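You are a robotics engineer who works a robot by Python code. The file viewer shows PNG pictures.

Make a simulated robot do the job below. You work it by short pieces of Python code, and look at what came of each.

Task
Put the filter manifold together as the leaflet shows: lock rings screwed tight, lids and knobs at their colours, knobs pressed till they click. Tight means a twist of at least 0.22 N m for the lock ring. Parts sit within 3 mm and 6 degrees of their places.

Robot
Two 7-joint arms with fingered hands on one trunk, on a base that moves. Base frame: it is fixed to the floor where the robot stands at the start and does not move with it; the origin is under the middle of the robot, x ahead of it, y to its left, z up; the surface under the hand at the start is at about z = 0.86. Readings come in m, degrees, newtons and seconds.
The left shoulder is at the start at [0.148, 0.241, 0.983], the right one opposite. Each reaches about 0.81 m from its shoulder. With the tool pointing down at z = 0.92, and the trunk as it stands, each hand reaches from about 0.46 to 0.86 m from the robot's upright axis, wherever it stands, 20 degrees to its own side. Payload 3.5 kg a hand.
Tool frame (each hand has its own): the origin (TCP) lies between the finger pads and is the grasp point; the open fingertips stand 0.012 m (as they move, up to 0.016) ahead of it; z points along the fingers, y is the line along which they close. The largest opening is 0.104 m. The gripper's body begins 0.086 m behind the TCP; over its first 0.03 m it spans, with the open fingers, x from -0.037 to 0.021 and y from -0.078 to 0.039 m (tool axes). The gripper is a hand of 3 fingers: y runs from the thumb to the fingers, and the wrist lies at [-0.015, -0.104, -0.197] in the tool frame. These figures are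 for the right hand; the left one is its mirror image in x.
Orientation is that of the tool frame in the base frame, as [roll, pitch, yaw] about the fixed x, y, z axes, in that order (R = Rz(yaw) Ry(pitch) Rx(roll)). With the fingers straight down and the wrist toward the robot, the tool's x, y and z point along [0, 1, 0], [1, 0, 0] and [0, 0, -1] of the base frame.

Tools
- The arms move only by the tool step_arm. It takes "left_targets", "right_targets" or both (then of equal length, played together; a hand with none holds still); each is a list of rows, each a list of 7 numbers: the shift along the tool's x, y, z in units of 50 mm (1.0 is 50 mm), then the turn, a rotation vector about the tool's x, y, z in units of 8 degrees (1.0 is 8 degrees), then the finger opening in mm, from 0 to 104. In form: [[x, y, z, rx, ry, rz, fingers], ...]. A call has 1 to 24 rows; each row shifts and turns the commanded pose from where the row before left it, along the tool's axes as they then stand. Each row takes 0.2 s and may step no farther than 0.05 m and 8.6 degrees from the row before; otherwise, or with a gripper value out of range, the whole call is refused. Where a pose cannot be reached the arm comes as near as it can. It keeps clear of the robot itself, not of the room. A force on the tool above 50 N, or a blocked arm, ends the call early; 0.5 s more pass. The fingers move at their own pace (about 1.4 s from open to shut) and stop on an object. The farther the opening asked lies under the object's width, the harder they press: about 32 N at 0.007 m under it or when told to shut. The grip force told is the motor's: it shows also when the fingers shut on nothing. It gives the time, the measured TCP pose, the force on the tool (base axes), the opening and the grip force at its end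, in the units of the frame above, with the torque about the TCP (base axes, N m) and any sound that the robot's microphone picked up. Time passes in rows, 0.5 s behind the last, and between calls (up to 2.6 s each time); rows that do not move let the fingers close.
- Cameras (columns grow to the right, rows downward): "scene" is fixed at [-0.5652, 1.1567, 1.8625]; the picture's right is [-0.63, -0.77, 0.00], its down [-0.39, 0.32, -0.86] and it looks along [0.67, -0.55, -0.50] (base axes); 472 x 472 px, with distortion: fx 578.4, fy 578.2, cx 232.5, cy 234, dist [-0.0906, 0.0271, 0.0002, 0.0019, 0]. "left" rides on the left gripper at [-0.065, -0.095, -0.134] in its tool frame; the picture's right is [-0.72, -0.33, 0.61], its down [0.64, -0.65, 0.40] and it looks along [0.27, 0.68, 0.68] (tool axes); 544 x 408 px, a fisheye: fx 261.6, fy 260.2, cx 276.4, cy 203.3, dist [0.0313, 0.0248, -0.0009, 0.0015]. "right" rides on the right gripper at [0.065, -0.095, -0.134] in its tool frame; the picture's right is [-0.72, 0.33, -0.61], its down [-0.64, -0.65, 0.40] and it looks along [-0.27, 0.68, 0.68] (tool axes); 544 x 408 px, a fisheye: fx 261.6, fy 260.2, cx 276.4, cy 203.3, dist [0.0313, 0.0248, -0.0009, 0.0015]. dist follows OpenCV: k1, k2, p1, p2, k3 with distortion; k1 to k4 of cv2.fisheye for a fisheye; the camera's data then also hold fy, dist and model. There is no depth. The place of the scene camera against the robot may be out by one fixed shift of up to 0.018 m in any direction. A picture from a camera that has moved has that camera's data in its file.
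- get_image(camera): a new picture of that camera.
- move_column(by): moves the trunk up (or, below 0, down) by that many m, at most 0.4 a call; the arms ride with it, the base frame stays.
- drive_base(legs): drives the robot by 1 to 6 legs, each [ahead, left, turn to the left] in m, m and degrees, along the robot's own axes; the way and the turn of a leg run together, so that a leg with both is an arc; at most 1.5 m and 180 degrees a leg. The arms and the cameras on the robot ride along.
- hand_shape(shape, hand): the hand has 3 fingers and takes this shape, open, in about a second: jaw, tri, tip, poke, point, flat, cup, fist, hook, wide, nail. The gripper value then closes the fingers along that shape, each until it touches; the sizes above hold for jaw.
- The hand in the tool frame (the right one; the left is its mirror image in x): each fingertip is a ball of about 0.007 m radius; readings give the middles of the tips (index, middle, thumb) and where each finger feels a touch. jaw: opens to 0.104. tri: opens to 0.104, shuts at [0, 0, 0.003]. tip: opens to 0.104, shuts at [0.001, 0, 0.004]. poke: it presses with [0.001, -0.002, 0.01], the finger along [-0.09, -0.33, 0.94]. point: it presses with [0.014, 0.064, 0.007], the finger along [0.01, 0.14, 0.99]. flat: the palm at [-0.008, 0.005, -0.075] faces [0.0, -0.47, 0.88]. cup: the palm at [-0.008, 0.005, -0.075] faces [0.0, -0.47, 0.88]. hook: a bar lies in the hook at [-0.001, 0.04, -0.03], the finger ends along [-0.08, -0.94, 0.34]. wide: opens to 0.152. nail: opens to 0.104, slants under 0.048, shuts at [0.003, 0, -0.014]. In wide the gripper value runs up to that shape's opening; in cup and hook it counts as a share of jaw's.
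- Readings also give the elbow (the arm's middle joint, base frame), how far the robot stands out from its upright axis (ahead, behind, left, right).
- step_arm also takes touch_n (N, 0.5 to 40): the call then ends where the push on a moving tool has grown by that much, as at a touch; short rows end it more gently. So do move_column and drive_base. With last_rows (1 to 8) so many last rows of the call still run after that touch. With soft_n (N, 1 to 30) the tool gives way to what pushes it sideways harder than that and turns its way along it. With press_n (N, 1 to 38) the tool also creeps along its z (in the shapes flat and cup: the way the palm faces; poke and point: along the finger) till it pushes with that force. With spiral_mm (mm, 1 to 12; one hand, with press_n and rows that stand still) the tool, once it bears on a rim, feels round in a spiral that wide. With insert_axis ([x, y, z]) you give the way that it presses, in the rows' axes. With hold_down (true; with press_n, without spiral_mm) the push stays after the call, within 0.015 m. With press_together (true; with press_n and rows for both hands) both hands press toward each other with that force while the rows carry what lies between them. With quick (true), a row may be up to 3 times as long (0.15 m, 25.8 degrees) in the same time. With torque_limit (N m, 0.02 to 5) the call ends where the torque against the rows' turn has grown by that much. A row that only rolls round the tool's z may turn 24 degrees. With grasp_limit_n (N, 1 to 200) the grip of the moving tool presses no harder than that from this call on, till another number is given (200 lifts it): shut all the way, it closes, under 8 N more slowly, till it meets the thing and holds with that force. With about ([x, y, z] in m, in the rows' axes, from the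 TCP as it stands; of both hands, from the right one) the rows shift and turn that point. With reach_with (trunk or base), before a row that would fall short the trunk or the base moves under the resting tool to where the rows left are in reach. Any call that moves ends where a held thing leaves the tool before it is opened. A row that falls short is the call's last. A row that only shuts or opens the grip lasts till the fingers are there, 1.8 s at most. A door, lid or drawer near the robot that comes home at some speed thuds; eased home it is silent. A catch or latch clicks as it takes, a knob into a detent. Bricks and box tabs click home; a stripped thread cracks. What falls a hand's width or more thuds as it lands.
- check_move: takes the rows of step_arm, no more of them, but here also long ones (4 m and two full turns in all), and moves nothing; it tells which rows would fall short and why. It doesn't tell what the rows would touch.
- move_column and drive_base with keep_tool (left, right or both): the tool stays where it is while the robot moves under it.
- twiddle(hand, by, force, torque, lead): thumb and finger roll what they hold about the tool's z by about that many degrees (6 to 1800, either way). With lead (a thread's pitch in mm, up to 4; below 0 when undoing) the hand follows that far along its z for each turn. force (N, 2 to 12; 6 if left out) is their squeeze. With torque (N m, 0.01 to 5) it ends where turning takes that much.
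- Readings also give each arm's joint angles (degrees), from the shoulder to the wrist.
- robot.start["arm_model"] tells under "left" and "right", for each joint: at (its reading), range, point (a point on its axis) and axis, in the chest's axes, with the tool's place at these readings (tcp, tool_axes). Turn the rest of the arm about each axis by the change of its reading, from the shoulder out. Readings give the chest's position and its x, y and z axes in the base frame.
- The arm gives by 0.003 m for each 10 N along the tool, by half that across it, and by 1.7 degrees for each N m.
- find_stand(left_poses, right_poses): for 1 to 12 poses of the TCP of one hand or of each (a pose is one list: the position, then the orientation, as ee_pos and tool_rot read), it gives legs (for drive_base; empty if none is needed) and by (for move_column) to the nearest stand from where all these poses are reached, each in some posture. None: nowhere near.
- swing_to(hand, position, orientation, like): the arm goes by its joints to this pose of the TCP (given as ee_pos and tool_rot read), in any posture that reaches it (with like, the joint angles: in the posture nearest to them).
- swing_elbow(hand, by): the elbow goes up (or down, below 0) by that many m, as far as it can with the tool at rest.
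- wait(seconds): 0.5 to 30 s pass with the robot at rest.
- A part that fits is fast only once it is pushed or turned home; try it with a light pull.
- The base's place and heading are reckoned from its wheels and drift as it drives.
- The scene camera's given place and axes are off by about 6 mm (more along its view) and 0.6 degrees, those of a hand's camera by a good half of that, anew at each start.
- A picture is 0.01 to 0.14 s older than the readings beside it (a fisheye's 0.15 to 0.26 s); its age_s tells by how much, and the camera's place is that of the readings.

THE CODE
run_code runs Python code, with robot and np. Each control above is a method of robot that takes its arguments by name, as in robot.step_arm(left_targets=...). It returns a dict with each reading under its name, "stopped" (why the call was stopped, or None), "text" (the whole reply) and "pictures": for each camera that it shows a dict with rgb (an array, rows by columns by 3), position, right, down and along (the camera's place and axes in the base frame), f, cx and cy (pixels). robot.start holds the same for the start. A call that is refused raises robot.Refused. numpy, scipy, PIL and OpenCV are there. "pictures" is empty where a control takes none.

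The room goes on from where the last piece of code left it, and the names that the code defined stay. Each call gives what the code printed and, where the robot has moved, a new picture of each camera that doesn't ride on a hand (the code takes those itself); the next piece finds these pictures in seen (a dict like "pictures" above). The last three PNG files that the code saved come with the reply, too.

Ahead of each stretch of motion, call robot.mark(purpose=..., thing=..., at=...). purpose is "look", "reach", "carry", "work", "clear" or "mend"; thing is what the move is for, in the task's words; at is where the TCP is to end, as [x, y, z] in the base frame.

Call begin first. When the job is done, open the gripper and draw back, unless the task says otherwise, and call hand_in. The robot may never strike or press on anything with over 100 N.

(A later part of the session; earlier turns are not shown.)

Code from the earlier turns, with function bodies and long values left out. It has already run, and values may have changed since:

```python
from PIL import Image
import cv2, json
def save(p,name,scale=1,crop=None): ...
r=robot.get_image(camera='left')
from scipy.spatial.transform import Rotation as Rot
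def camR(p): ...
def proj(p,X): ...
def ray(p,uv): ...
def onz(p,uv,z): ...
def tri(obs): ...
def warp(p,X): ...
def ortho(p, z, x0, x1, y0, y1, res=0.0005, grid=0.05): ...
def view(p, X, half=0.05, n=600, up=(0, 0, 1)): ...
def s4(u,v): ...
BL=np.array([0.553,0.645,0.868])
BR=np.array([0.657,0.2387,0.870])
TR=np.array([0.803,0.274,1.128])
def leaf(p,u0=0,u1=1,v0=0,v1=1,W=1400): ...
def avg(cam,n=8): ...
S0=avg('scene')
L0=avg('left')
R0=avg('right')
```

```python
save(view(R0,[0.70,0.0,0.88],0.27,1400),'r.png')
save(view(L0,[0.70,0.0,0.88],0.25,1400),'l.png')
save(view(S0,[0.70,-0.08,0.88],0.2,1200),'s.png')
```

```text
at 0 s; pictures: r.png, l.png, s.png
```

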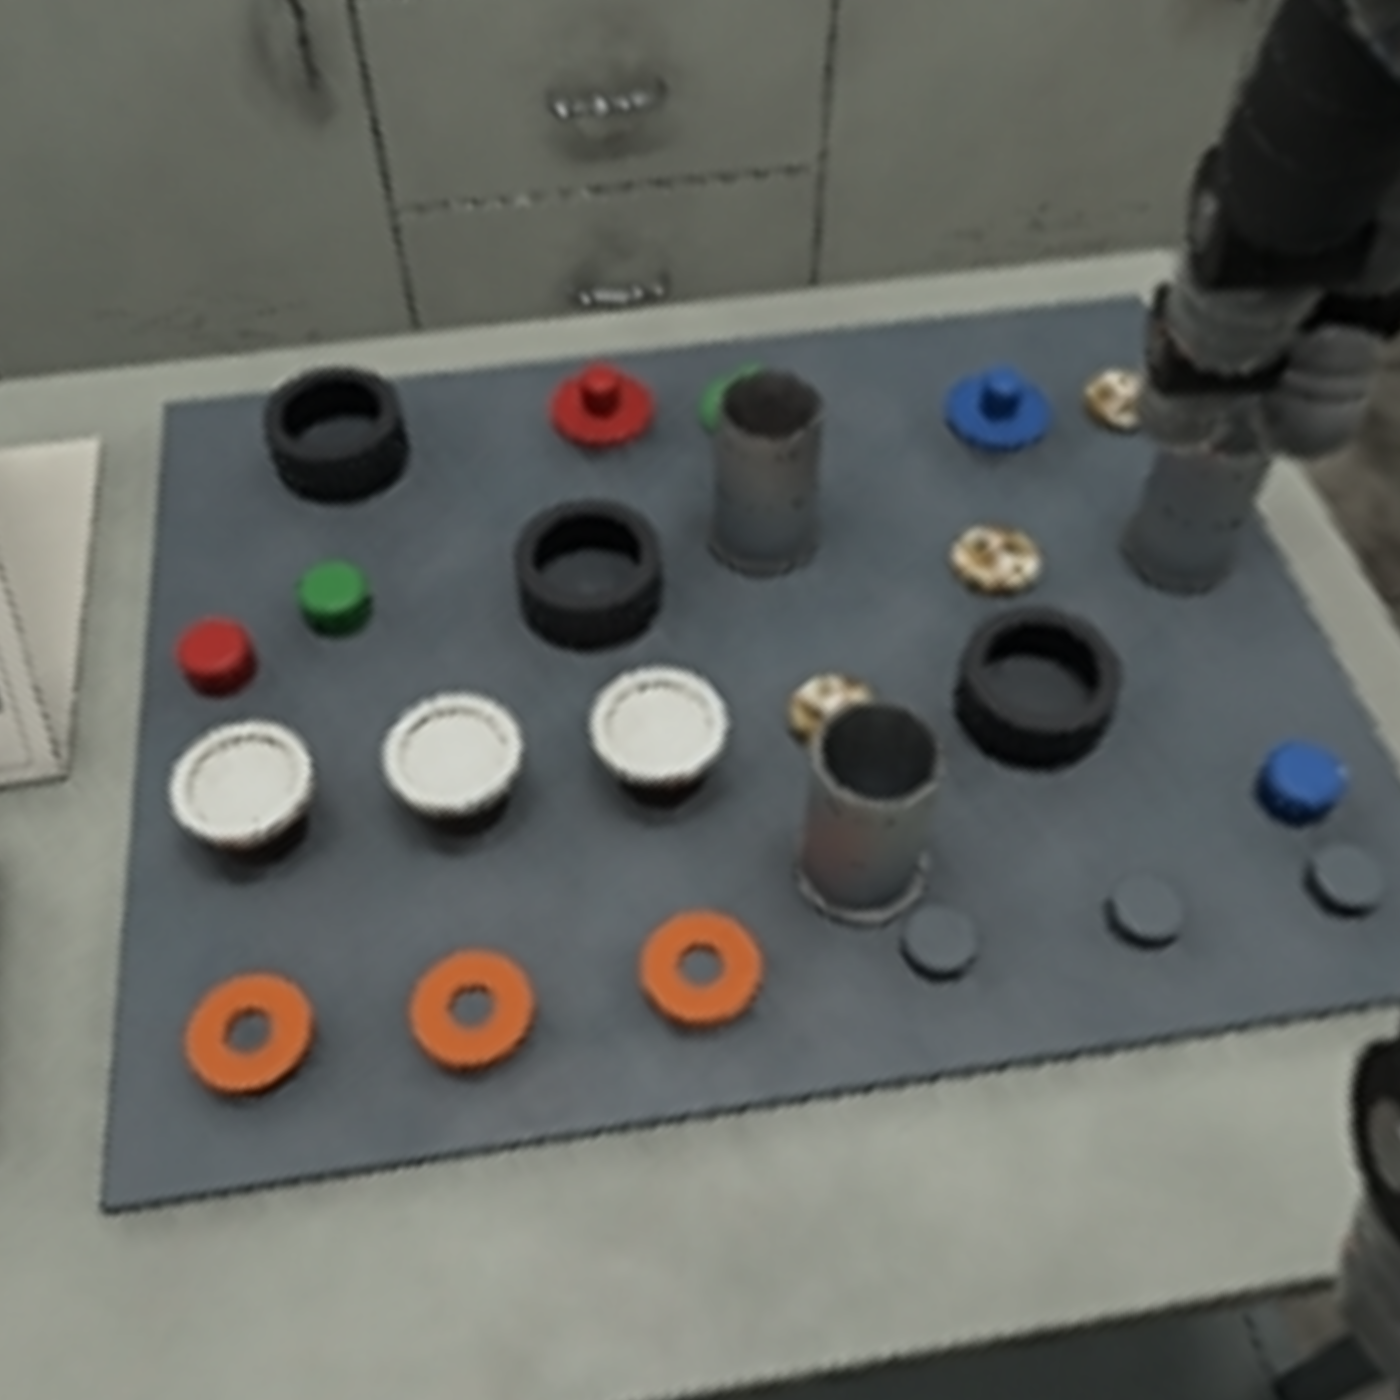

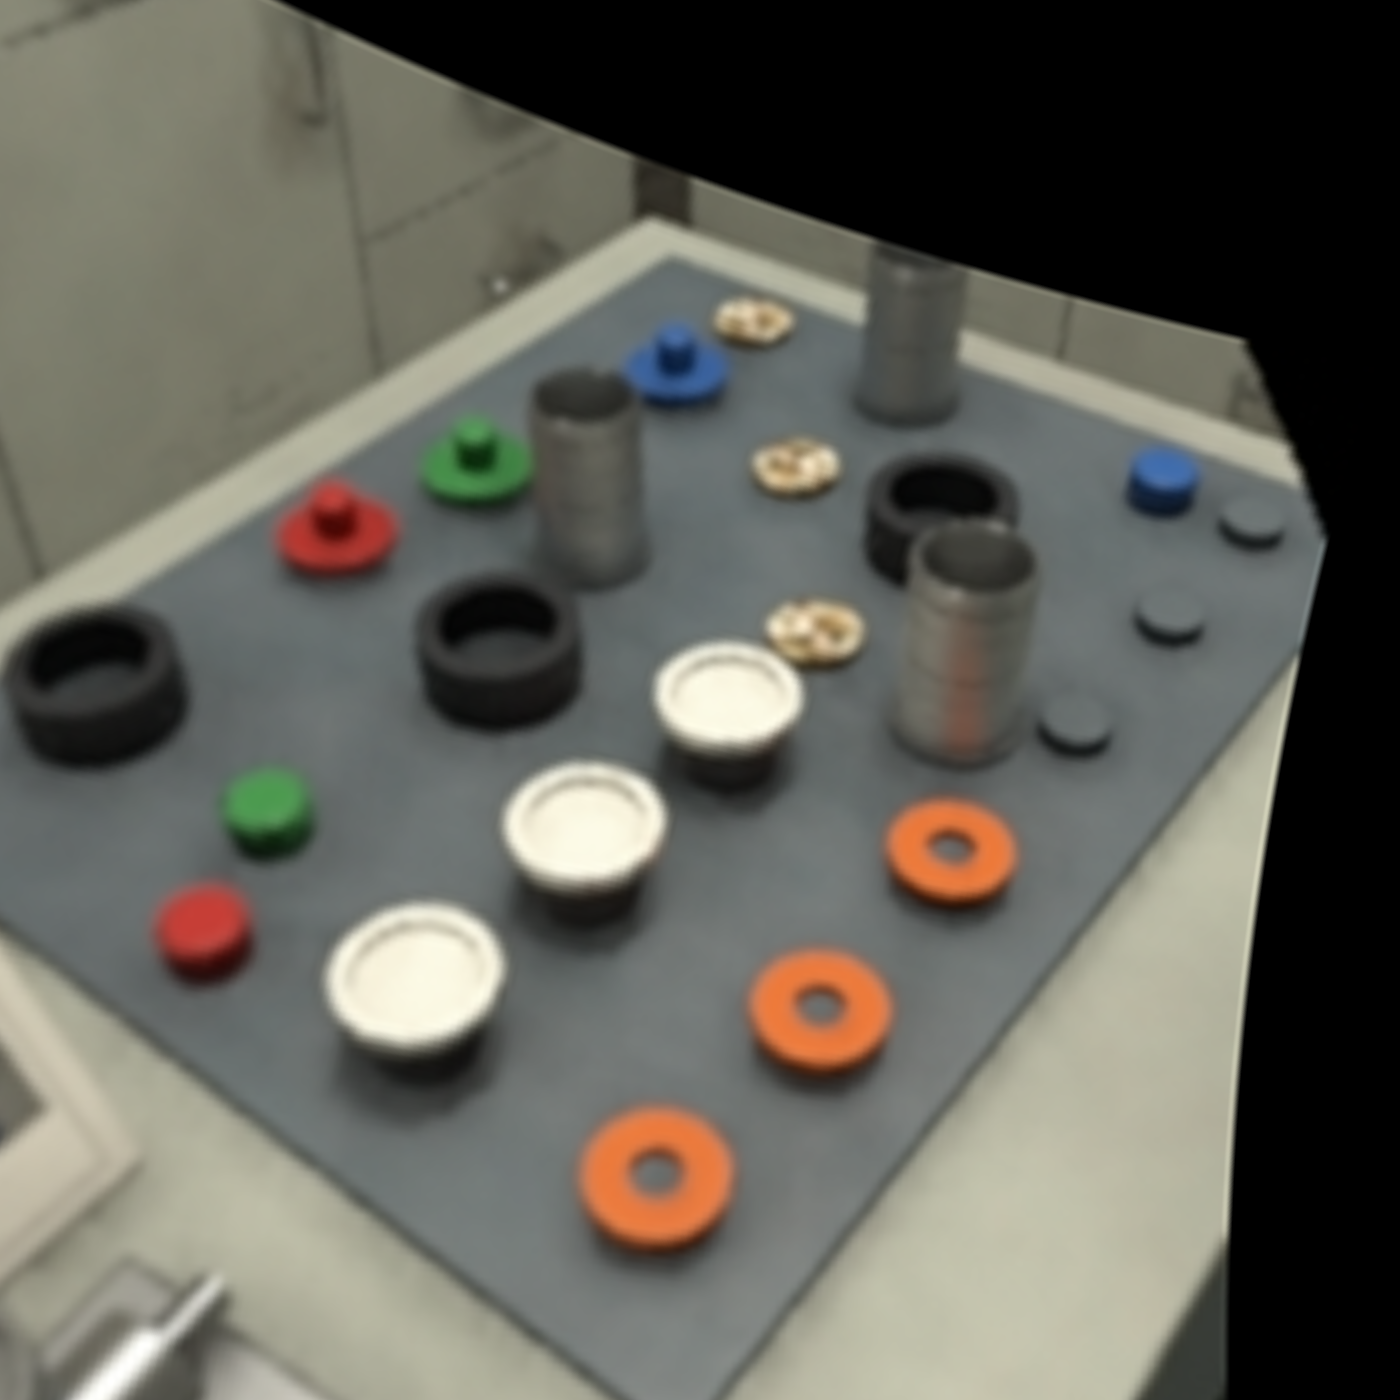

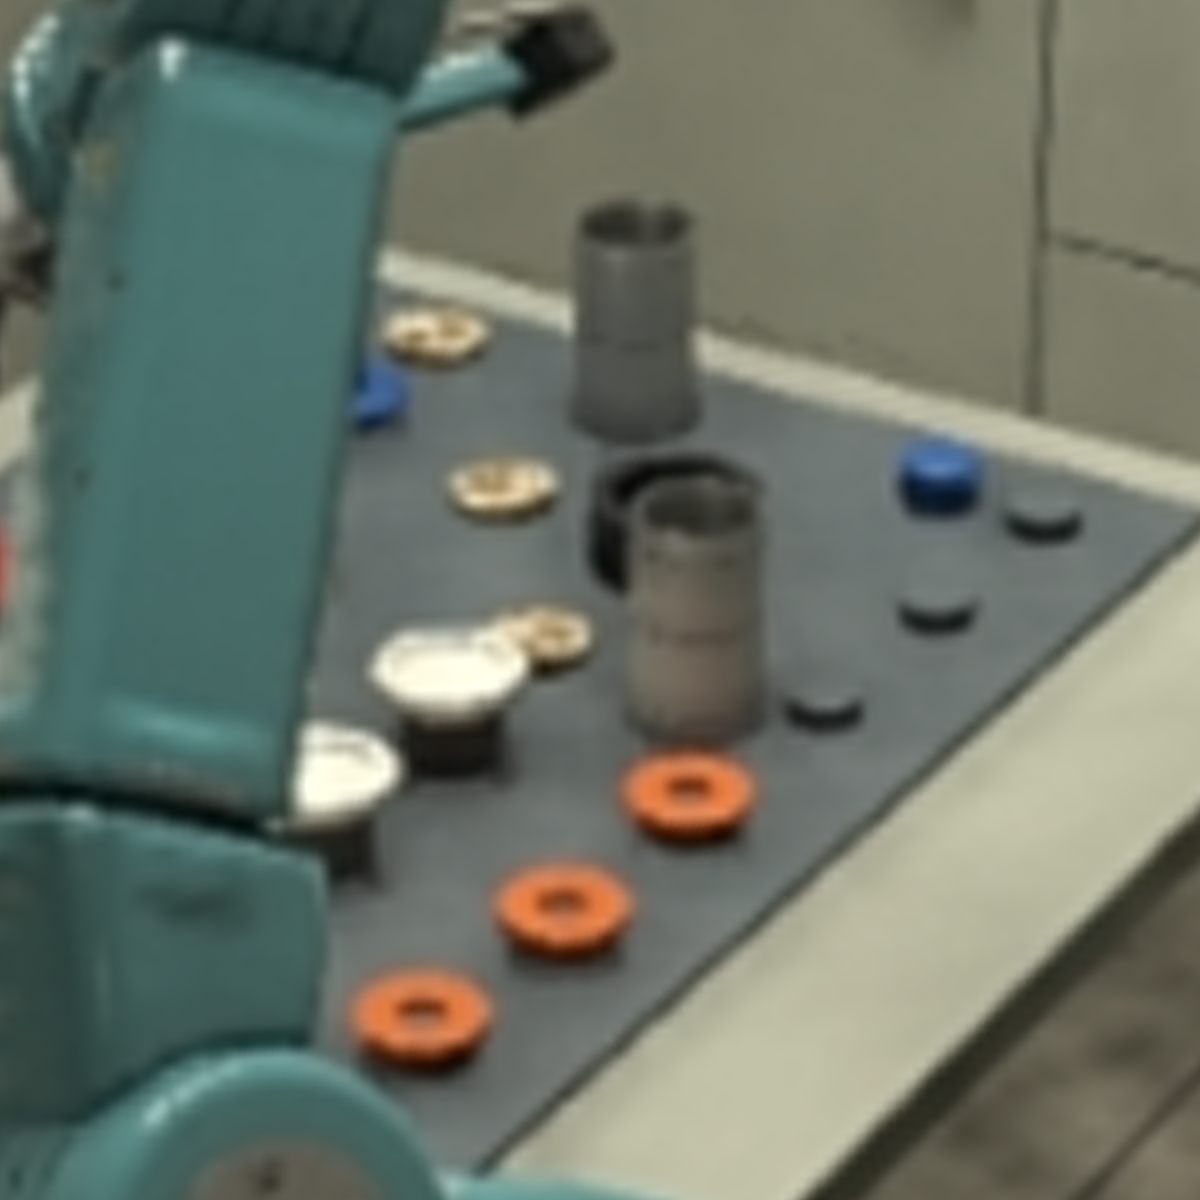

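```python
VR=view(R0,[0.70,0.0,0.88],0.27,1400);VL=view(L0,[0.70,0.0,0.88],0.25,1400);VS=view(S0,[0.70,-0.08,0.88],0.2,1200)
obs={'gask1':((656,1173),(249,1030)),'gask2':((820,1005),(472,1005)),'gask3':((952,846),(701,964)),
'sup1':((416,973),(242,780)),'sup2':((585,820),(453,751)),'sup3':((729,692),(659,722)),
'knobR':((203,917),(214,645)),'knobG':((267,799),(334,587)),'knobB':((1165,470),(1304,773)),
'ring1':((92,652),(334,412)),'ring2':((499,617),(589,553)),'ring3':((943,493),(1041,660)),
'lidR':((333,492),(600,376)),'lidB':((675,335),(1001,380)),
'brass1':((816,629),(831,706)),'brass2':((796,463),(996,557)),'brass3':((753,318),(1127,396)),
'fun1':((975,560),(878,752)),'fun2':((585,393),(770,403)),'st1':((1076,718),(941,938)),'st3':((1254,516),(1349,874))}
P0={}
for k,(l,r_) in obs.items():
    X,e=tri([(VL,l),(VR,r_)]);P0[k]=X;print(k,X,e)
P0['lidG']=onz(VL,(474,428),P0['lidR'][2]);print(P0['lidG'])
P0['fun3']=onz(VL,(907,400),0.876);P0['fun3'][2]=P0['fun1'][2];print(P0['fun3'])
AM=robot.start['arm_model']
def fk(side,q,full=False):
    m=AM[side];R=np.eye(3);t=np.zeros(3);pts=[];axs=[]
    for i in range(7):
        a=np.array(m['axis'][i]);p=np.array(m['point'][i])
        pts.append(R@p+t);axs.append(R@a)
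        Ri=Rot.from_rotvec(a/np.linalg.norm(a)*np.radians(q[i]-m['at'][i])).as_matrix()
        t=t+R@(p-Ri@p);R=R@Ri
    P=R@np.array(m['tcp'])+t;Rt=R@np.array(m['tool_axes']).T
    return (P,Rt,np.array(pts),np.array(axs)) if full else (P,Rt)
def Rdown(yaw): return Rot.from_euler('xyz',[180,0,90+yaw],degrees=True).as_matrix()
def eul(R): return Rot.from_matrix(R).as_euler('xyz',degrees=True)
def pose(p,yaw): return [float(x) for x in p]+[180.,0.,float(90+yaw)]
print(robot.find_stand(left_poses=[pose([0.49,0.55,1.08],45),pose([0.49,0.55,0.95],45),pose([0.43,0.53,0.9],45),pose([0.94,-0.21,0.88],-30),pose([0.67,-0.22,0.88],-30)])['text'])
print(robot.find_stand(right_poses=[pose([0.49,0.55,1.08],60),pose([0.49,0.55,0.95],60),pose([0.43,0.53,0.9],60),pose([0.94,-0.21,0.88],-10),pose([0.67,-0.22,0.88],-10)])['text'])
```

```text
gask1 [0.5513 0.1352 0.8907] [array([2.6, 3. ]), array([ 0. , -3.3])]
gask2 [0.5643 0.0647 0.892 ] [array([2.5, 2.8]), array([-0.1, -3.3])]
gask3 [ 0.5834 -0.0086  0.8936] [array([2.5, 2.7]), array([-0.2, -3.5])]
sup1 [0.6349 0.1548 0.9088] [array([3.1, 4. ]), array([-0.3, -4.1])]
sup2 [0.6513 0.0835 0.9103] [array([3.4, 4.3]), array([-0.4, -4.8])]
sup3 [0.668  0.0123 0.9112] [array([2.8, 3.6]), array([-0.3, -4.2])]
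knobR [0.7048 0.1881 0.8938] [array([3.2, 4.3]), array([-0.5, -4.2])]
knobG [0.7377 0.1487 0.8932] [array([3.1, 4.1]), array([-0.5, -4.2])]
knobB [ 0.6716 -0.2188  0.8974] [array([2.6, 3. ]), array([-0.5, -4.4])]
ring1 [0.8249 0.1656 0.9064] [array([4.1, 5.7]), array([-0.9, -5.6])]
ring2 [0.751  0.0473 0.9076] [array([4. , 5.7]), array([-0.7, -6.2])]
ring3 [ 0.706  -0.1255  0.9095] [array([1.3, 1.7]), array([-0.2, -2.2])]
lidR [0.8535 0.0543 0.908 ] [array([3.2, 4.9]), array([-0.6, -5.2])]
lidB [ 0.8617 -0.1194  0.9089] [array([2.4, 4. ]), array([-0.3, -4.7])]
brass1 [ 0.6936 -0.05    0.8901] [array([0.8, 1.1]), array([-0.1, -1.3])]
brass2 [ 0.7777 -0.1162  0.888 ] [array([3.1, 4.4]), array([-0.4, -5.4])]
brass3 [ 0.8806 -0.1806  0.8868] [array([2.4, 3.8]), array([-0.2, -4.6])]
fun1 [ 0.6326 -0.0611  0.9515] [array([3. , 3.7]), array([-0.4, -4.8])]
fun2 [ 0.7897 -0.0205  0.9538] [array([2.6, 4.1]), array([-0.4, -4.6])]
st1 [ 0.6014 -0.0885  0.8885] [array([3. , 3.2]), array([-0.4, -4.5])]
st3 [ 0.6347 -0.2298  0.8906] [array([2.5, 2.6]), array([-0.6, -4.1])]
[ 0.8602 -0.0131  0.908 ]
[ 0.7996 -0.2009  0.9515]
legs: [[0.15, 0.0, 0.0], [0.0, 0.0, -30.0]]
by: 0.0
legs: [[0.15, 0.075, 0.0], [0.0, 0.0, 60.0]]
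by: 0.1
at 0 s; pictures: scene
```

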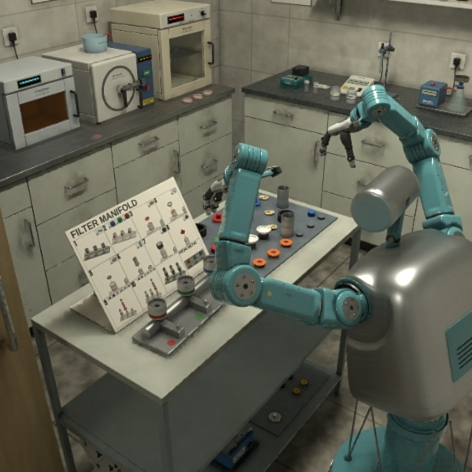

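```python
import time
def rodb(a,th):
    K=np.array([[0,-a[2],a[1]],[a[2],0,-a[0]],[-a[1],a[0],0]])
    return np.eye(3)+np.sin(th)[:,None,None]*K+(1-np.cos(th))[:,None,None]*(K@K)
def fkb(side,Q):
    m=AM[side];n=len(Q);R=np.tile(np.eye(3),(n,1,1));t=np.zeros((n,3));pts=[];axs=[]
    for i in range(7):
        a=np.array(m['axis'][i]);a=a/np.linalg.norm(a);p=np.array(m['point'][i])
        pts.append(R@p+t);axs.append(R@a)
        Ri=rodb(a,np.radians(Q[:,i]-m['at'][i]))
        t=t+np.einsum('nij,nj->ni',R,p-Ri@p);R=R@Ri
    return R@np.array(m['tcp'])+t,R@np.array(m['tool_axes']).T,np.stack(pts,1),np.stack(axs,1)
def ikb(side,Pt,Rt,Q0,it=60,margin=3):
    rg=np.array(AM[side]['range']);lo=rg[:,0]+margin;hi=rg[:,1]-margin
    Q=np.clip(Q0.copy(),lo,hi)
    for k in range(it):
        P,R,pts,axs=fkb(side,Q)
        e=np.c_[Pt-P,0.2*Rot.from_matrix(Rt@R.transpose(0,2,1)).as_rotvec()]
        J=np.concatenate([np.cross(axs,P[:,None]-pts),0.2*axs],2).transpose(0,2,1)
        for rep in range(2):
            dq=np.einsum('nji,nj->ni',J,np.linalg.solve(J@J.transpose(0,2,1)+2e-4*np.eye(6),e[...,None])[...,0])
            blk=((Q<=lo+1e-6)&(dq<0))|((Q>=hi-1e-6)&(dq>0))
            J=J*(~blk)[:,None,:]
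        dq=np.degrees(dq);s=np.maximum(1,np.abs(dq).max(1)/15)
        Q=np.clip(Q+dq/s[:,None],lo,hi)
    return Q,np.linalg.norm(e,axis=1),pts
CH=np.array(robot.start['chest position']);CR=np.array(robot.start['chest axes']).T
def Rz(a): return Rot.from_euler('z',a,degrees=True).as_matrix()
def reachmap(side,stand,pts,yaws,dz=0):
    Rb=Rz(stand[2]);c=np.array([stand[0],stand[1],dz])+Rb@CH;Rc=Rb@CR
    Pt=np.array([(np.array(p)-c)@Rc for p in pts for y in yaws]);Rt=np.array([Rc.T@Rdown(y) for p in pts for y in yaws])
    q0=np.array([130,50,-70,60,90,-95,30.])
    Q,e,pp=ikb(side,Pt,Rt,np.tile(q0,(len(Pt),1)))
    ez=(pp[:,3]@Rc.T+c)[:,2]
    return (e<0.001).reshape(len(pts),-1),Q.reshape(len(pts),-1,7),ez.reshape(len(pts),-1)
TG={'redcup':[0.49,0.55,0.96],'redcupHi':[0.49,0.55,1.07],'greencup':[0.53,0.43,0.96],'bluecup':[0.567,0.308,0.96],'blueHi':[0.567,0.308,1.07],'redpin':[0.43,0.53,0.92],'bluepin':[0.505,0.29,0.92],'gask1':[0.55,0.135,0.89],'ring1':[0.825,0.166,0.89],'lidR':[0.853,0.054,0.9],'lidB':[0.862,-0.12,0.9],'brass3':[0.88,-0.18,0.88],'fun3':[0.8,-0.2,0.93],'fun3Hi':[0.8,-0.2,1.03],'knobB':[0.672,-0.219,0.89]}
yaws=np.arange(-150,181,10)
def showmap(side,st,dz=0):
    ok,Q,ez=reachmap(side,st,list(TG.values()),yaws,dz)
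    print(side,st,dz,'  yaw -150..180, | at 0')
    for k,o in zip(TG,ok): print('%9s'%k,''.join(('#' if x else '.') if y!=0 else ('O' if x else '|') for x,y in zip(o,yaws)))
t=time.time()
showmap('left',(0.15,0,-30));showmap('left',(0.17,-0.08,-10));showmap('right',(0.15,0.075,60));showmap('right',(0.12,0.15,40));print(time.time()-t)
ang=np.linspace(0,2*np.pi,100)
for uv in [(0,686),(60,675),(120,693),(170,745),(195,810)]: print(onz(R0,np.array(uv)/2,0.15),onz(R0,np.array(uv)/2,0.25))
```

```text
left (0.15, 0, -30) 0   yaw -150..180, | at 0
   redcup ...............|..................
 redcupHi ...............|..................
 greencup ...............|..................
  bluecup ###############O#.................
   blueHi ......#########O####..............
   redpin ...............|..................
  bluepin #######........|..................
    gask1 ####...........|................##
    ring1 ###############O#########.........
     lidR ###############O##########........
     lidB ..#############O########..........
   brass3 ....###########O######............
     fun3 .##############O#######...........
   fun3Hi ...############O#####.............
    knobB ###############O##########......##
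left (0.17, -0.08, -10) 0   yaw -150..180, | at 0
   redcup .........######O#################.
 redcupHi ............###O###############...
 greencup .##############O#############.....
  bluecup ..#############O###...##..........
   blueHi .......########O#########.........
   redpin .....##########O##################
  bluepin ##############.|..................
    gask1 #######........|..................
    ring1 ..#############O#############.....
     lidR ...############O###########.......
     lidB .....##########O#######...........
   brass3 ......#########O####..............
     fun3 ...############O#####.............
   fun3Hi .....##########O####..............
    knobB ###############O######............
right (0.15, 0.075, 60) 0   yaw -150..180, | at 0
   redcup ...........####O##################
 redcupHi ..............#O#################.
 greencup ##.......######O##################
  bluecup ##.............O##.....###########
   blueHi ...............|....##############
   redpin ##........#####O##################
  bluepin ##............#|.............#####
    gask1 ##.............|................##
    ring1 ............###O###############...
     lidR .........######O#################.
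     lidB ..#############O##########........
   brass3 ..#############O#######...........
     fun3 ..#############O#########.........
   fun3Hi ..#############O#######...........
    knobB ...............|..................
right (0.12, 0.15, 40) 0   yaw -150..180, | at 0
   redcup ..............#O##################
 redcupHi ...............O################..
 greencup .......########O##################
  bluecup .........######O##################
   blueHi ...............|##################
   redpin ..............#O##################
  bluepin ...........####O..........########
    gask1 ...............|...........#######
    ring1 .....##########O################..
     lidR ........#######O#############.....
     lidB .......########O#########.........
   brass3 .....##########O######............
     fun3 .....##########O########..........
   fun3Hi ......#########O######............
    knobB ###############O###############...
2.3194479942321777
[0.1113 0.2124 0.15  ] [0.1334 0.1924 0.25  ]
[0.1964 0.136  0.15  ] [0.2113 0.1225 0.25  ]
[0.2369 0.026  0.15  ] [0.2484 0.0219 0.25  ]
[ 0.2073 -0.1055  0.15  ] [ 0.2213 -0.0985  0.25  ]
[ 0.1223 -0.2092  0.15  ] [ 0.1435 -0.1934  0.25  ]
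at 0 s; pictures: none, as the robot has not moved
```

```python
def chest_for(stand,h):
    # h None: as now; else upright with chest z = h
    Rb=Rz(stand[2])
    if h is None: return np.array([stand[0],stand[1],0])+Rb@CH,Rb@CR
    return np.array([stand[0],stand[1],h]),Rb
SEEDS=np.array([[130,50,-70,60,90,-95,30.],[60,40,-30,70,60,-60,30.],[80,70,-60,80,90,-60,0],[40,20,0,70,0,-50,0.],[80,80,-80,70,150,-60,-60],[60,60,-60,70,30,-60,90]])
def reachmap(side,stand,pts,yaws,h=None):
    c,Rc=chest_for(stand,h)
    Pt=np.array([(np.array(p)-c)@Rc for p in pts for y in yaws]);Rt=np.array([Rc.T@Rdown(y) for p in pts for y in yaws])
    ok=np.zeros(len(Pt),bool);QQ=np.zeros((len(Pt),7))
    for q0 in SEEDS:
        i=np.where(~ok)[0]
        Q,e,pp=ikb(side,Pt[i],Rt[i],np.tile(q0,(len(i),1)),it=35,margin=5)
        g=(e<0.001)&(Q[:,3]>22)&((pp[:,3]@Rc.T+c)[:,2]>1.0)
        ok[i[g]]=True;QQ[i[g]]=Q[g]
    return ok.reshape(len(pts),-1),QQ.reshape(len(pts),-1,7)
def showmap(side,st,h=None):
    ok,Q=reachmap(side,st,list(TG.values()),yaws,h)
    print(side,st,h,'  yaw -150..180, | at 0; dist to table edge %.3f'%(0.442-st[0]*0.969-st[1]*0.249))
    for k,o in zip(TG,ok): print('%9s'%k,''.join(('#' if x else '.') if y!=0 else ('O' if x else '|') for x,y in zip(o,yaws)))
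showmap('right',(0.11,0.17,55),1.15);showmap('right',(0.11,0.2,45),1.2);showmap('left',(0.15,0.03,-25),1.15);showmap('left',(0.16,0.0,-15),1.2);showmap('right',(0.08,0.2,35));showmap('left',(0.12,-0.03,-10))
```

```text
right (0.11, 0.17, 55) 1.15   yaw -150..180, | at 0; dist to table edge 0.293
   redcup ..........#####O#################.
 redcupHi ...........####O################..
 greencup ######..#######O##################
  bluecup #######...#####O##..##############
   blueHi #####...#######O##################
   redpin .........######O##################
  bluepin #######......##|.........#########
    gask1 #######........|.........#########
    ring1 ....###########O############......
     lidR ....###########O##########........
     lidB ....###########O######............
   brass3 ......#########O###...............
     fun3 .##############O#######...........
   fun3Hi ..#############O######............
    knobB ###############O##################
right (0.11, 0.2, 45) 1.2   yaw -150..180, | at 0; dist to table edge 0.286
   redcup ............###O################..
 redcupHi ............###O################..
 greencup #####...#######O##################
  bluecup ######....#####O##################
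   blueHi #####...#######O##################
   redpin ...........####O##################
  bluepin ######......###O.......###########
    gask1 ######.........|......############
    ring1 ......#########O##########........
     lidR ......#########O########..........
     lidB ......#########O####..............
   brass3 .......########O##................
     fun3 ...############O#####.............
   fun3Hi ...############O######............
    knobB ###############O################..
left (0.15, 0.03, -25) 1.15   yaw -150..180, | at 0; dist to table edge 0.289
   redcup ###############O......############
 redcupHi .##############O##################
 greencup ##############.|........##########
  bluecup ############...|.......#.......###
   blueHi ##############.|.....######.......
   redpin ###############O##........####.###
  bluepin #########......|...........#######
    gask1 #########......|...##......#######
    ring1 ......#########O#########.........
     lidR ........#######O#####.............
     lidB ...............|..................
   brass3 ...............|..................
     fun3 ...............|..................
   fun3Hi ...............|..................
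    knobB .....##########O##................
left (0.16, 0.0, -15) 1.2   yaw -150..180, | at 0; dist to table edge 0.287
   redcup ###############O##################
 redcupHi ###############O#################.
 greencup ###############O##...#######.####.
  bluecup ##############.|.....####....#####
   blueHi ###############|.....####........#
   redpin ###############O##############..##
  bluepin ###########....|............######
    gask1 ############...|.#####......######
    ring1 ........#######O#######...........
     lidR ..........#####O####..............
     lidB ...............|..................
   brass3 ...............|..................
     fun3 ...............|..................
   fun3Hi ...............|..................
    knobB ......#########O..................
right (0.08, 0.2, 35) None   yaw -150..180, | at 0; dist to table edge 0.315
   redcup .............##O##################
 redcupHi ..............#O###############...
 greencup #......########O##################
  bluecup ####......#####O##################
   blueHi ...............|#################.
   redpin #............##O##################
  bluepin ####.......###.|.........##.......
    gask1 #..............|.........#####...#
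    ring1 ...##.#########O#.........###.....
     lidR ...#..########.|........##........
     lidB ....###########O#####.............
   brass3 .....##########O###...............
     fun3 ..#############O#####.............
   fun3Hi ....###########O###...............
    knobB ###############O##########......##
left (0.12, -0.03, -10) None   yaw -150..180, | at 0; dist to table edge 0.333
   redcup .......########O##################
 redcupHi ...........####O#################.
 greencup ###############O################..
  bluecup ###############O#....########.....
   blueHi .....##########O############......
   redpin ...###########.|......############
  bluepin ############...|...........#.....#
    gask1 ...............|......#......#####
    ring1 .....##########O############......
     lidR ......#########O########..........
     lidB ........#######O###...............
   brass3 ............##.|..................
     fun3 .......########O#.................
   fun3Hi ..........#####|..................
    knobB .##############O###...............
at 0 s; pictures: none, as the robot has not moved
```

```python
sw=np.radians(np.arange(0,360,8))
def quick(side,stand,h,pts,yaws):
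    c,Rc=chest_for(stand,h);sg=1 if side=='left' else -1
    Rs=np.array([Rdown(y) for y in yaws])
    W=np.array(pts)[:,None]+(Rs@np.array([0.015*sg,-0.104,-0.197]))[None]
    F=(Rs@np.array([0,0.602,0.798]))[None]
    S=c+Rc@np.array([0.02,0.2405*sg,0]);d=W-S;D=np.linalg.norm(d,axis=-1);n=d/D[...,None]
    a,b=0.303,0.28
    x=(a*a-b*b+D*D)/(2*D);r=np.sqrt(np.maximum(a*a-x*x,0))
    e1=np.cross(n,[0,0,1]);e1/=np.linalg.norm(e1,axis=-1)[...,None];e2=np.cross(n,e1)
    E=S+(n*x[...,None])[:,:,None]+r[...,None,None]*(e1[:,:,None]*np.cos(sw)[:,None]+e2[:,:,None]*np.sin(sw)[:,None])
    f=(W[:,:,None]-E)/b
    bend=np.degrees(np.arccos(np.clip((f*F[:,:,None]).sum(-1),-1,1)))
    Ec=(E-S)@Rc
    out=Ec[...,1]*sg
    # outward elbow, not above the shoulder by much
    nn=np.cross(n,[0,0,1])*(-sg)
    good=(bend<105)&(out>-0.08)&(((E-S)*nn[:,:,None]).sum(-1)>-0.02)&(Ec[...,2]<0.12)&((E[...,2]>1.0)|((E[...,0]*0.969+E[...,1]*0.249)<0.36))
    Wc=(W-c)@Rc
    return good.any(-1)&(D<0.562)&(D>0.25)&(np.hypot(Wc[...,0],Wc[...,1])>0.27)
pts=list(TG.values());res=[]
yw=np.arange(-60,151,10)
t=time.time()
for side,hs in [('right',range(10,75,10)),('left',range(-60,15,10))]:
  for hd in hs:
    for h in [None,1.1,1.2,1.27,1.34]:
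      for u in [0.07,0.11,0.15]:
        for v in np.arange(-0.25,0.3,0.05):
            st=(u*0.969-v*0.249,u*0.249+v*0.969,hd)
            ok=quick(side,st,h,pts,yw);n=ok.sum(1)
            res.append((min(n[:5].min()/2.5,n[5:].min()),n.sum(),side,np.round(st,3),h,n))
res.sort(key=lambda r:(-r[0],-r[1]))
for r in res[:14]: print(r)
print([r for r in res if r[2]=='left'][:3]);print([r for r in res if r[4] is None][:3]);print(time.time()-t)
```

```text
(np.float64(7.2), np.int64(263), 'right', array([ 0.133,  0.086, 70.   ]), 1.27, array([18, 18, 22, 22, 19, 18, 20, 12, 19, 17, 14, 11, 15, 16, 22]))
(np.float64(7.2), np.int64(260), 'right', array([ 0.12 ,  0.134, 60.   ]), 1.27, array([18, 19, 22, 22, 22, 19, 22, 14, 17, 15, 12,  9, 13, 14, 22]))
(np.int64(7), np.int64(243), 'right', array([ 0.082,  0.124, 70.   ]), 1.27, array([19, 20, 22, 22, 20, 21, 19, 15, 16, 14, 10,  7, 11, 12, 15]))
(np.float64(6.8), np.int64(260), 'left', array([  0.195,  -0.156, -30.   ]), 1.27, array([17, 18, 22, 22, 21, 18, 21, 14, 18, 17, 13, 10, 14, 15, 20]))
(np.float64(6.8), np.int64(243), 'right', array([ 0.082,  0.124, 60.   ]), 1.2, array([17, 17, 22, 22, 17, 19, 20, 12, 16, 14, 11,  9, 12, 13, 22]))
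(np.float64(6.8), np.int64(235), 'right', array([ 0.108,  0.183, 50.   ]), 1.2, array([19, 18, 22, 22, 17, 19, 16, 11, 16, 14, 11,  8, 12, 12, 18]))
(np.float64(6.4), np.int64(272), 'left', array([  0.195,  -0.156, -40.   ]), 1.27, array([16, 16, 22, 22, 22, 16, 22, 13, 20, 19, 15, 12, 17, 18, 22]))
(np.float64(6.4), np.int64(271), 'left', array([  0.17,  -0.06, -60.  ]), 1.34, array([16, 18, 22, 22, 16, 16, 22, 22, 20, 18, 14, 11, 15, 17, 22]))
(np.float64(6.4), np.int64(265), 'left', array([  0.183,  -0.108, -50.   ]), 1.27, array([16, 17, 22, 22, 16, 17, 17, 11, 21, 20, 16, 13, 17, 18, 22]))
(np.float64(6.4), np.int64(264), 'right', array([ 0.133,  0.086, 70.   ]), 1.34, array([16, 18, 22, 22, 22, 17, 22, 22, 17, 15, 12,  9, 13, 15, 22]))
(np.float64(6.4), np.int64(264), 'left', array([  0.144,  -0.118, -50.   ]), 1.27, array([16, 16, 22, 22, 22, 16, 22, 14, 19, 17, 14, 11, 15, 16, 22]))
(np.float64(6.4), np.int64(262), 'left', array([  0.195,  -0.156, -40.   ]), 1.2, array([16, 16, 22, 22, 17, 17, 15,  7, 22, 20, 16, 14, 18, 18, 22]))
(np.float64(6.4), np.int64(260), 'left', array([  0.131,  -0.07 , -60.   ]), 1.27, array([16, 17, 22, 22, 19, 17, 20, 12, 19, 18, 14, 11, 15, 16, 22]))
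(np.float64(6.4), np.int64(256), 'right', array([ 0.094,  0.076, 70.   ]), 1.27, array([16, 16, 22, 22, 22, 18, 22, 17, 16, 15, 12,  9, 13, 14, 22]))
[(np.float64(6.8), np.int64(260), 'left', array([  0.195,  -0.156, -30.   ]), 1.27, array([17, 18, 22, 22, 21, 18, 21, 14, 18, 17, 13, 10, 14, 15, 20])), (np.float64(6.4), np.int64(272), 'left', array([  0.195,  -0.156, -40.   ]), 1.27, array([16, 16, 22, 22, 22, 16, 22, 13, 20, 19, 15, 12, 17, 18, 22])), (np.float64(6.4), np.int64(271), 'left', array([  0.17,  -0.06, -60.  ]), 1.34, array([16, 18, 22, 22, 16, 16, 22, 22, 20, 18, 14, 11, 15, 17, 22]))]
[(np.int64(3), np.int64(185), 'left', array([  0.068,   0.017, -60.   ]), None, array([14,  8, 20, 18, 14, 16, 20,  3, 16, 14, 11, 11,  8,  5,  7])), (np.int64(3), np.int64(179), 'left', array([  0.08 ,  -0.031, -50.   ]), None, array([14,  8, 19, 18, 15, 16, 19,  3, 15, 13, 11, 10,  8,  4,  6])), (np.int64(3), np.int64(173), 'left', array([  0.093,  -0.079, -40.   ]), None, array([14,  8, 18, 18, 14, 16, 18,  3, 15, 13, 10, 10,  7,  3,  6]))]
13.466789960861206
at 0 s; pictures: none, as the robot has not moved
```

```python
def brief(r,side='right'):
    print('stopped:',r['stopped'],'| t',r.get('clock'),'| pos',r[side+'_ee_pos'],'rot',r[side+'_tool_rot'],'F',r[side+'_wrist_force'],'M',r[side+'_moment'],'w',r[side+'_grip_width'],'gf',r[side+'_gripper_force'])
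robot.mark(purpose='reach',thing='red knob',at=[0.705,0.188,0.885])
r=robot.move_column(by=0.27,keep_tool='both');print(r['text'])
```

```text
clock: 4.3
left_ee_pos: [0.4445, 0.3526, 1.154]
left_tool_rot: [180.0, 0.0, 90.0]
left_wrist_force: [-0.3, 0.3, 0.1]
left_moment: [0.02, 0.0, 0.03]
left_grip_width: 0.1034
left_gripper_force: 0.1
left_shape: jaw
left_fingertips: [[-0.0055, 0.0581, 0.0029], [0.0108, 0.0588, 0.0044], [0.0003, -0.0594, 0.0026]]
left_joint angles: [127.1, 80.3, -105.1, 122.7, 78.2, -73.8, 44.2]
left_elbow: [0.1194, 0.536, 1.2933]
right_ee_pos: [0.4646, -0.0904, 1.192]
right_tool_rot: [-179.9, -0.1, 90.0]
right_wrist_force: [-0.5, -1.4, 1.4]
right_moment: [0.01, -0.01, -0.01]
right_grip_width: 0.1036
right_gripper_force: 0.0
right_shape: jaw
right_fingertips: [[0.006, 0.0579, 0.0033], [-0.0107, 0.0584, 0.0041], [-0.0001, -0.0589, 0.0017]]
right_joint angles: [119.9, 32.1, -91.7, 114.6, 77.1, -86.9, 83.1]
right_elbow: [0.2997, -0.3773, 1.3724]
trunk travel left (down, up): [-0.354, 0.4]
robot x, y, heading: [-0.0002, -0.0004, 0.3]
stands out: [0.541, 0.24, 0.6, 0.434]
chest position: [0.0316, 0.0009, 1.259]
chest axes: [[0.996, 0.0, -0.0891], [0.0, 1.0, 0.0], [0.0891, 0.0, 0.996]]
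at 4 s; pictures: scene
```

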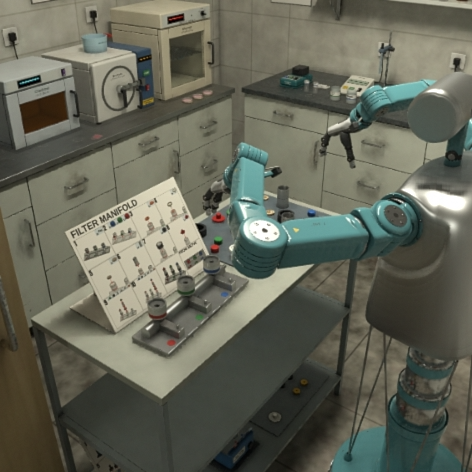

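```python
ST=r
CH=np.array(r['chest position']);CR=np.array(r['chest axes']).T
S1=avg('scene');R0b=avg('right');L0b=avg('left')
res=[]
for hd in range(40,80,5):
      for u in [0.08,0.10,0.12,0.14]:
        for v in np.arange(-0.05,0.25,0.025):
            st=(u*0.969-v*0.249,u*0.249+v*0.969,hd)
            ok=quick('right',st,None,pts,yw);n=ok.sum(1)
            res.append((min(n[:5].min()/2.2,n[5:].min()),n.sum(),np.round(st,3),u,n))
res.sort(key=lambda r:(-r[0],-r[1]))
for r_ in res[:10]: print(r_)
def Rof(r,side='right'): return Rot.from_euler('xyz',r[side+'_tool_rot'],degrees=True).as_matrix()
def rows_to(p0,R0_,poses,grip):
    rows=[];p=np.array(p0,float);R=R0_.copy()
    for i,(pn,Rn) in enumerate(poses):
        d=R.T@(np.array(pn)-p);w=Rot.from_matrix(R.T@Rn).as_rotvec()
        g=grip[i] if hasattr(grip,'__len__') else grip
        rows.append([float(x) for x in list(d/0.05)+list(np.degrees(w)/8)+[g]]);p=np.array(pn,float);R=Rn
    return rows
def vcheck(st,seq):
    Rb=Rz(st[2]);b=np.array([st[0],st[1],0])
    poses=[(Rb.T@(np.array(p)-b),Rb.T@Rdown(y)) for p,y in seq]
    rr=robot.check_move(right_targets=rows_to(ST['right_ee_pos'],Rof(ST),poses,60))
    return rr
st=(0.11,0.125,60)
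rr=vcheck(st,[([0.705,0.188,1.0],30),([0.705,0.188,0.885],30),([0.705,0.188,1.0],30),([0.43,0.53,1.0],70),([0.43,0.53,0.91],70),([0.43,0.53,1.0],70),([0.672,-0.219,1.0],-10),([0.672,-0.219,0.885],-10),([0.672,-0.219,1.0],-10),([0.505,0.29,1.0],50),([0.505,0.29,0.91],50),([0.505,0.29,1.0],50),([0.55,0.135,1.0],30),([0.55,0.135,0.885],30),([0.55,0.135,1.0],30),([0.49,0.55,1.07],70),([0.49,0.55,0.96],70)])
print(rr.keys());print(rr['text'])
rr=vcheck(st,[([0.88,-0.18,1.0],-20),([0.88,-0.18,0.875],-20),([0.86,-0.12,1.0],-10),([0.853,0.054,1.0],10),([0.853,0.054,0.89],10),([0.7,0.054,1.07],30),([0.49,0.55,1.07],90),([0.49,0.55,0.96],130),([0.49,0.55,0.96],70),([0.49,0.55,0.96],10),([0.567,0.308,0.96],10),([0.567,0.308,0.96],70),([0.567,0.308,0.96],130),([0.567,0.308,0.96],50),([0.567,0.308,0.96],-20)])
print(rr['text'])
```

```text
(np.float64(8.181818181818182), np.int64(259), array([ 0.104,  0.078, 65.   ]), 0.12, array([18, 18, 22, 22, 19, 18, 21, 13, 18, 16, 13, 10, 14, 15, 22]))
(np.float64(8.181818181818182), np.int64(256), array([ 0.11 ,  0.054, 70.   ]), 0.12, array([18, 18, 22, 22, 18, 18, 20, 11, 18, 17, 13, 10, 14, 15, 22]))
(np.float64(8.181818181818182), np.int64(254), array([ 0.098,  0.103, 60.   ]), 0.12, array([18, 18, 22, 22, 18, 19, 22, 13, 17, 15, 12,  9, 13, 14, 22]))
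(np.float64(8.181818181818182), np.int64(252), array([ 0.091,  0.049, 75.   ]), 0.1, array([18, 19, 22, 22, 19, 19, 19, 12, 17, 15, 12,  9, 13, 14, 22]))
(np.int64(8), np.int64(248), array([ 0.084,  0.073, 70.   ]), 0.1, array([18, 19, 22, 22, 19, 19, 19, 14, 17, 15, 11,  8, 12, 13, 20]))
(np.int64(8), np.int64(246), array([ 0.078,  0.098, 65.   ]), 0.1, array([19, 19, 22, 22, 19, 20, 20, 14, 16, 14, 11,  8, 12, 13, 17]))
(np.int64(8), np.int64(246), array([ 0.071,  0.044, 75.   ]), 0.08, array([18, 18, 22, 22, 19, 19, 22, 14, 16, 14, 11,  8, 12, 13, 18]))
(np.int64(8), np.int64(244), array([ 0.091,  0.127, 55.   ]), 0.12, array([18, 18, 22, 22, 18, 18, 22, 14, 16, 14, 11,  8, 12, 13, 18]))
(np.float64(7.727272727272727), np.int64(267), array([ 0.136,  0.035, 70.   ]), 0.14, array([17, 17, 22, 22, 17, 17, 22, 11, 20, 18, 15, 12, 17, 18, 22]))
(np.float64(7.727272727272727), np.int64(260), array([ 0.116,  0.03 , 75.   ]), 0.12, array([17, 18, 22, 22, 18, 18, 20, 11, 19, 17, 14, 11, 15, 16, 22]))
dict_keys(['stopped', 'text', 'right hand would fall short', 'right fingertips at the last pose, as now bent (base frame)', 'pictures'])
right hand would fall short: row 7, 8, 9, 10, 11, 12, 13, 14, 15, 16 (row 7: joint 4 at its end (1 is at the shoulder); short by 0.597 m and 61.0 degrees; another posture of the arm reaches the last pose; with reach_with the robot looks for a place from which the rows are in reach)
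right fingertips at the last pose, as now bent (base frame): [[0.615, -0.1, 0.958], [0.618, -0.116, 0.957], [0.5, -0.126, 0.959]]
right hand would fall short: row 1 (row 1: joint 4 at its end (1 is at the shoulder); short by 0.609 m and 58.0 degrees; another posture of the arm reaches the last pose; with reach_with the robot looks for a place from which the rows are in reach)
right fingertips at the last pose, as now bent (base frame): [[0.403, -0.359, 0.958], [0.387, -0.363, 0.957], [0.377, -0.245, 0.959]]
at 4 s; pictures: scene
```

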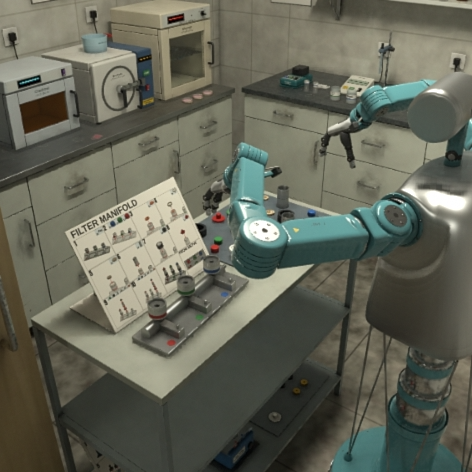

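```python
A=[([0.55,0.40,1.1],55),([0.64,0.25,1.05],45),([0.705,0.188,1.0],30),([0.705,0.188,0.885],30),([0.705,0.188,1.0],30),([0.43,0.53,1.0],70),([0.43,0.53,0.91],70),([0.43,0.53,1.0],70),([0.55,0.3,1.0],60),([0.68,0.05,1.0],20),([0.672,-0.219,1.0],-10),([0.672,-0.219,0.885],-10),([0.672,-0.219,1.0],-10),([0.68,0.05,1.0],20),([0.505,0.29,1.0],60),([0.505,0.29,0.91],60),([0.505,0.29,1.0],60),([0.55,0.135,1.0],60),([0.55,0.135,0.885],60),([0.55,0.135,1.0],60),([0.49,0.55,1.07],70),([0.49,0.55,0.96],70)]
B=[([0.55,0.40,1.1],55),([0.64,0.25,1.05],45),([0.7,0.05,1.05],20),([0.88,-0.18,1.0],-20),([0.88,-0.18,0.875],-20),([0.86,-0.12,1.0],-10),([0.853,0.054,1.0],10),([0.853,0.054,0.89],10),([0.7,0.054,1.07],30),([0.49,0.55,1.07],90),([0.49,0.55,0.96],130),([0.49,0.55,0.96],70),([0.49,0.55,0.96],10),([0.567,0.308,0.96],10),([0.567,0.308,0.96],70),([0.567,0.308,0.96],130),([0.567,0.308,0.96],50),([0.567,0.308,0.96],-10)]
C=[([0.55,0.40,1.1],55),([0.62,0.2,1.0],55),([0.564,0.065,1.0],55),([0.564,0.065,0.885],55),([0.564,0.065,1.0],55),([0.583,-0.01,1.0],50),([0.583,-0.01,0.885],50),([0.583,-0.01,1.0],50),([0.633,-0.06,1.05],20),([0.633,-0.06,0.92],20),([0.633,-0.06,1.05],20),([0.567,0.308,1.13],60),([0.49,0.55,1.13],70)]
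for st in [(0.075,0.085,60),(0.083,0.114,50),(0.095,0.12,45)]:
    print(st)
    for s in (A,B,C): print('  ',vcheck(st,s)['right hand would fall short'])
```

```text
(0.075, 0.085, 60)
Traceback (most recent call last):
  File "code11", line 7, in <module>
    for s in (A,B,C): print('  ',vcheck(st,s)['right hand would fall short'])
                                 ~~~~~~^^^^^^
  File "code10", line 25, in vcheck
    rr=robot.check_move(right_targets=rows_to(ST['right_ee_pos'],Rof(ST),poses,60))
Refused: row 22 goes too far
at 4 s; pictures: scene
```

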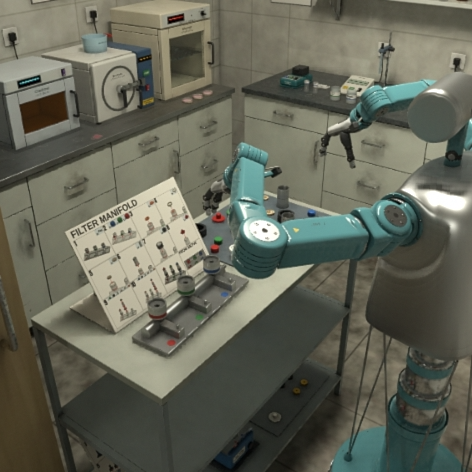

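```python
for st in [(0.075,0.085,60),(0.083,0.114,50),(0.095,0.12,45)]:
    print(st)
    for s in (A[:20],B,C): print('  ',vcheck(st,s)['right hand would fall short'])
```

```text
(0.075, 0.085, 60)
   row 18, 19, 20 (row 18: joint 4 at its end (1 is at the shoulder); short by 0.133 m and 0.0 degrees; the last pose is in reach with the trunk moved by 0.05 m; with reach_with the robot looks for a place from which the rows are in reach)
Traceback (most recent call last):
  File "code12", line 4, in <module>
    for s in (A[:20],B,C): print('  ',vcheck(st,s)['right hand would fall short'])
                                      ~~~~~~~~~~~~^^^^^^^^^^^^^^^^^^^^^^^^^^^^^^^
KeyError: 'right hand would fall short'
at 4 s; pictures: scene
```

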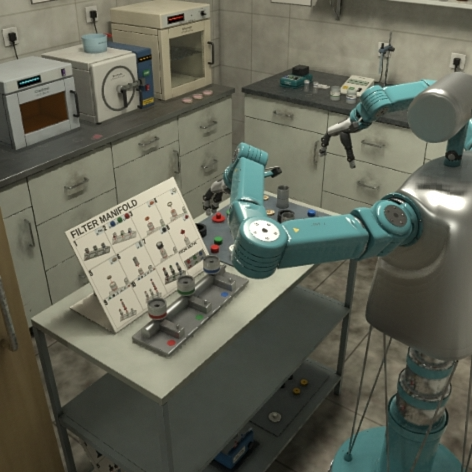

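```python
A=[([0.55,0.40,1.1],55),([0.64,0.25,1.05],45),([0.705,0.188,1.0],30),([0.705,0.188,0.885],30),([0.705,0.188,1.0],30),([0.43,0.53,1.0],70),([0.43,0.53,0.91],70),([0.43,0.53,1.0],70),([0.55,0.3,1.0],60),([0.68,0.05,1.0],20),([0.672,-0.219,1.0],-10),([0.672,-0.219,0.885],-10),([0.672,-0.219,1.0],-10),([0.68,0.05,1.0],20),([0.505,0.29,1.0],60),([0.505,0.29,0.91],60),([0.505,0.29,1.0],60)]
def Cg(y): return [([0.55,0.40,1.1],70),([0.58,0.22,1.0],y),([0.55,0.135,0.98],y),([0.55,0.135,0.885],y),([0.55,0.135,0.98],y),([0.564,0.065,0.98],y),([0.564,0.065,0.885],y),([0.564,0.065,0.98],y),([0.583,-0.01,0.98],y),([0.583,-0.01,0.885],y),([0.583,-0.01,0.98],y),([0.633,-0.06,1.05],50),([0.633,-0.06,0.92],50),([0.633,-0.06,1.05],50),([0.65,0.15,1.08],60),([0.567,0.308,1.13],60),([0.49,0.55,1.13],70)]
for st in [(0.075,0.085,60),(0.055,0.075,60),(0.07,0.10,50),(0.08,0.11,45)]:
    print(st)
    for s in (A,B,Cg(60),Cg(80)): print('  ',vcheck(st,s).get('right hand would fall short'))
```

```text
(0.075, 0.085, 60)
   None
   None
   row 3, 5, 6, 12, 14, 15, 17 (row 3: joint 4 at its end (1 is at the shoulder); short by 0.036 m and 0.0 degrees; another posture of the arm reaches the last pose; with reach_with the robot looks for a place from which the rows are in reach)
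   row 12, 14, 16, 17 (row 12: joint 2, 5 at its end (1 is at the shoulder); short by 0.022 m and 7.0 degrees; another posture of the arm reaches the last pose; with reach_with the robot looks for a place from which the rows are in reach)
(0.055, 0.075, 60)
   None
   None
   None
   None
(0.07, 0.1, 50)
   None
   None
   None
   None
(0.08, 0.11, 45)
   None
   None
   None
   None
at 4 s; pictures: scene
```

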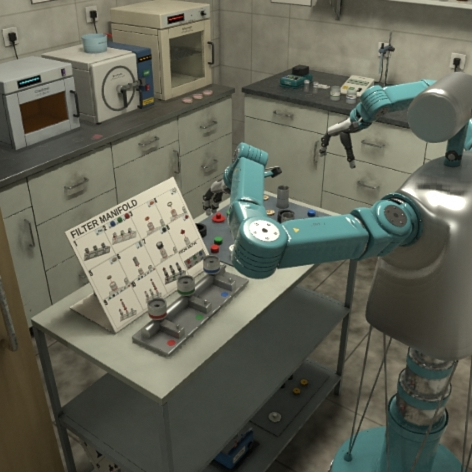

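```python
r=robot.drive_base(legs=[[0.119,0.073,44.7]]);print(r['text']);ST=r
R1=avg('right');L1=avg('left')
save(R1,'r.png',2);save(L1,'l.png',2);save(leaf(R1,-.05,1.05,-.05,1.05),'leaf.png')
```

```text
clock: 7.0
left_ee_pos: [0.1538, 0.6668, 1.1548]
left_tool_rot: [-179.9, -0.1, 133.9]
left_wrist_force: [0.8, -0.4, -0.5]
left_moment: [0.01, 0.02, 0.03]
left_grip_width: 0.1034
left_gripper_force: 0.0
left_shape: jaw
left_fingertips: [[-0.0055, 0.0581, 0.0029], [0.0108, 0.0588, 0.0044], [0.0003, -0.0594, 0.0026]]
left_joint angles: [127.3, 80.2, -105.0, 122.7, 78.3, -73.9, 44.2]
left_elbow: [-0.2049, 0.5747, 1.2936]
right_ee_pos: [0.4744, 0.3634, 1.1934]
right_tool_rot: [180.0, -0.1, 134.0]
right_wrist_force: [0.4, 0.0, -0.3]
right_moment: [0.0, 0.0, 0.04]
right_grip_width: 0.1036
right_gripper_force: 0.1
right_shape: jaw
right_fingertips: [[0.006, 0.0579, 0.0033], [-0.0107, 0.0584, 0.0041], [-0.0001, -0.0589, 0.0017]]
right_joint angles: [120.0, 32.1, -91.7, 114.6, 77.2, -87.0, 83.1]
right_elbow: [0.5525, 0.0411, 1.3737]
trunk travel left (down, up): [-0.352, 0.402]
robot x, y, heading: [0.0775, 0.106, 44.2]
stands out: [0.541, 0.24, 0.6, 0.434]
chest position: [0.1022, 0.1262, 1.2577]
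chest axes: [[0.7164, 0.6919, -0.0892], [-0.6947, 0.7193, -0.0002], [0.064, 0.0621, 0.996]]
at 7 s; pictures: scene, r.png, l.png, leaf.png
```

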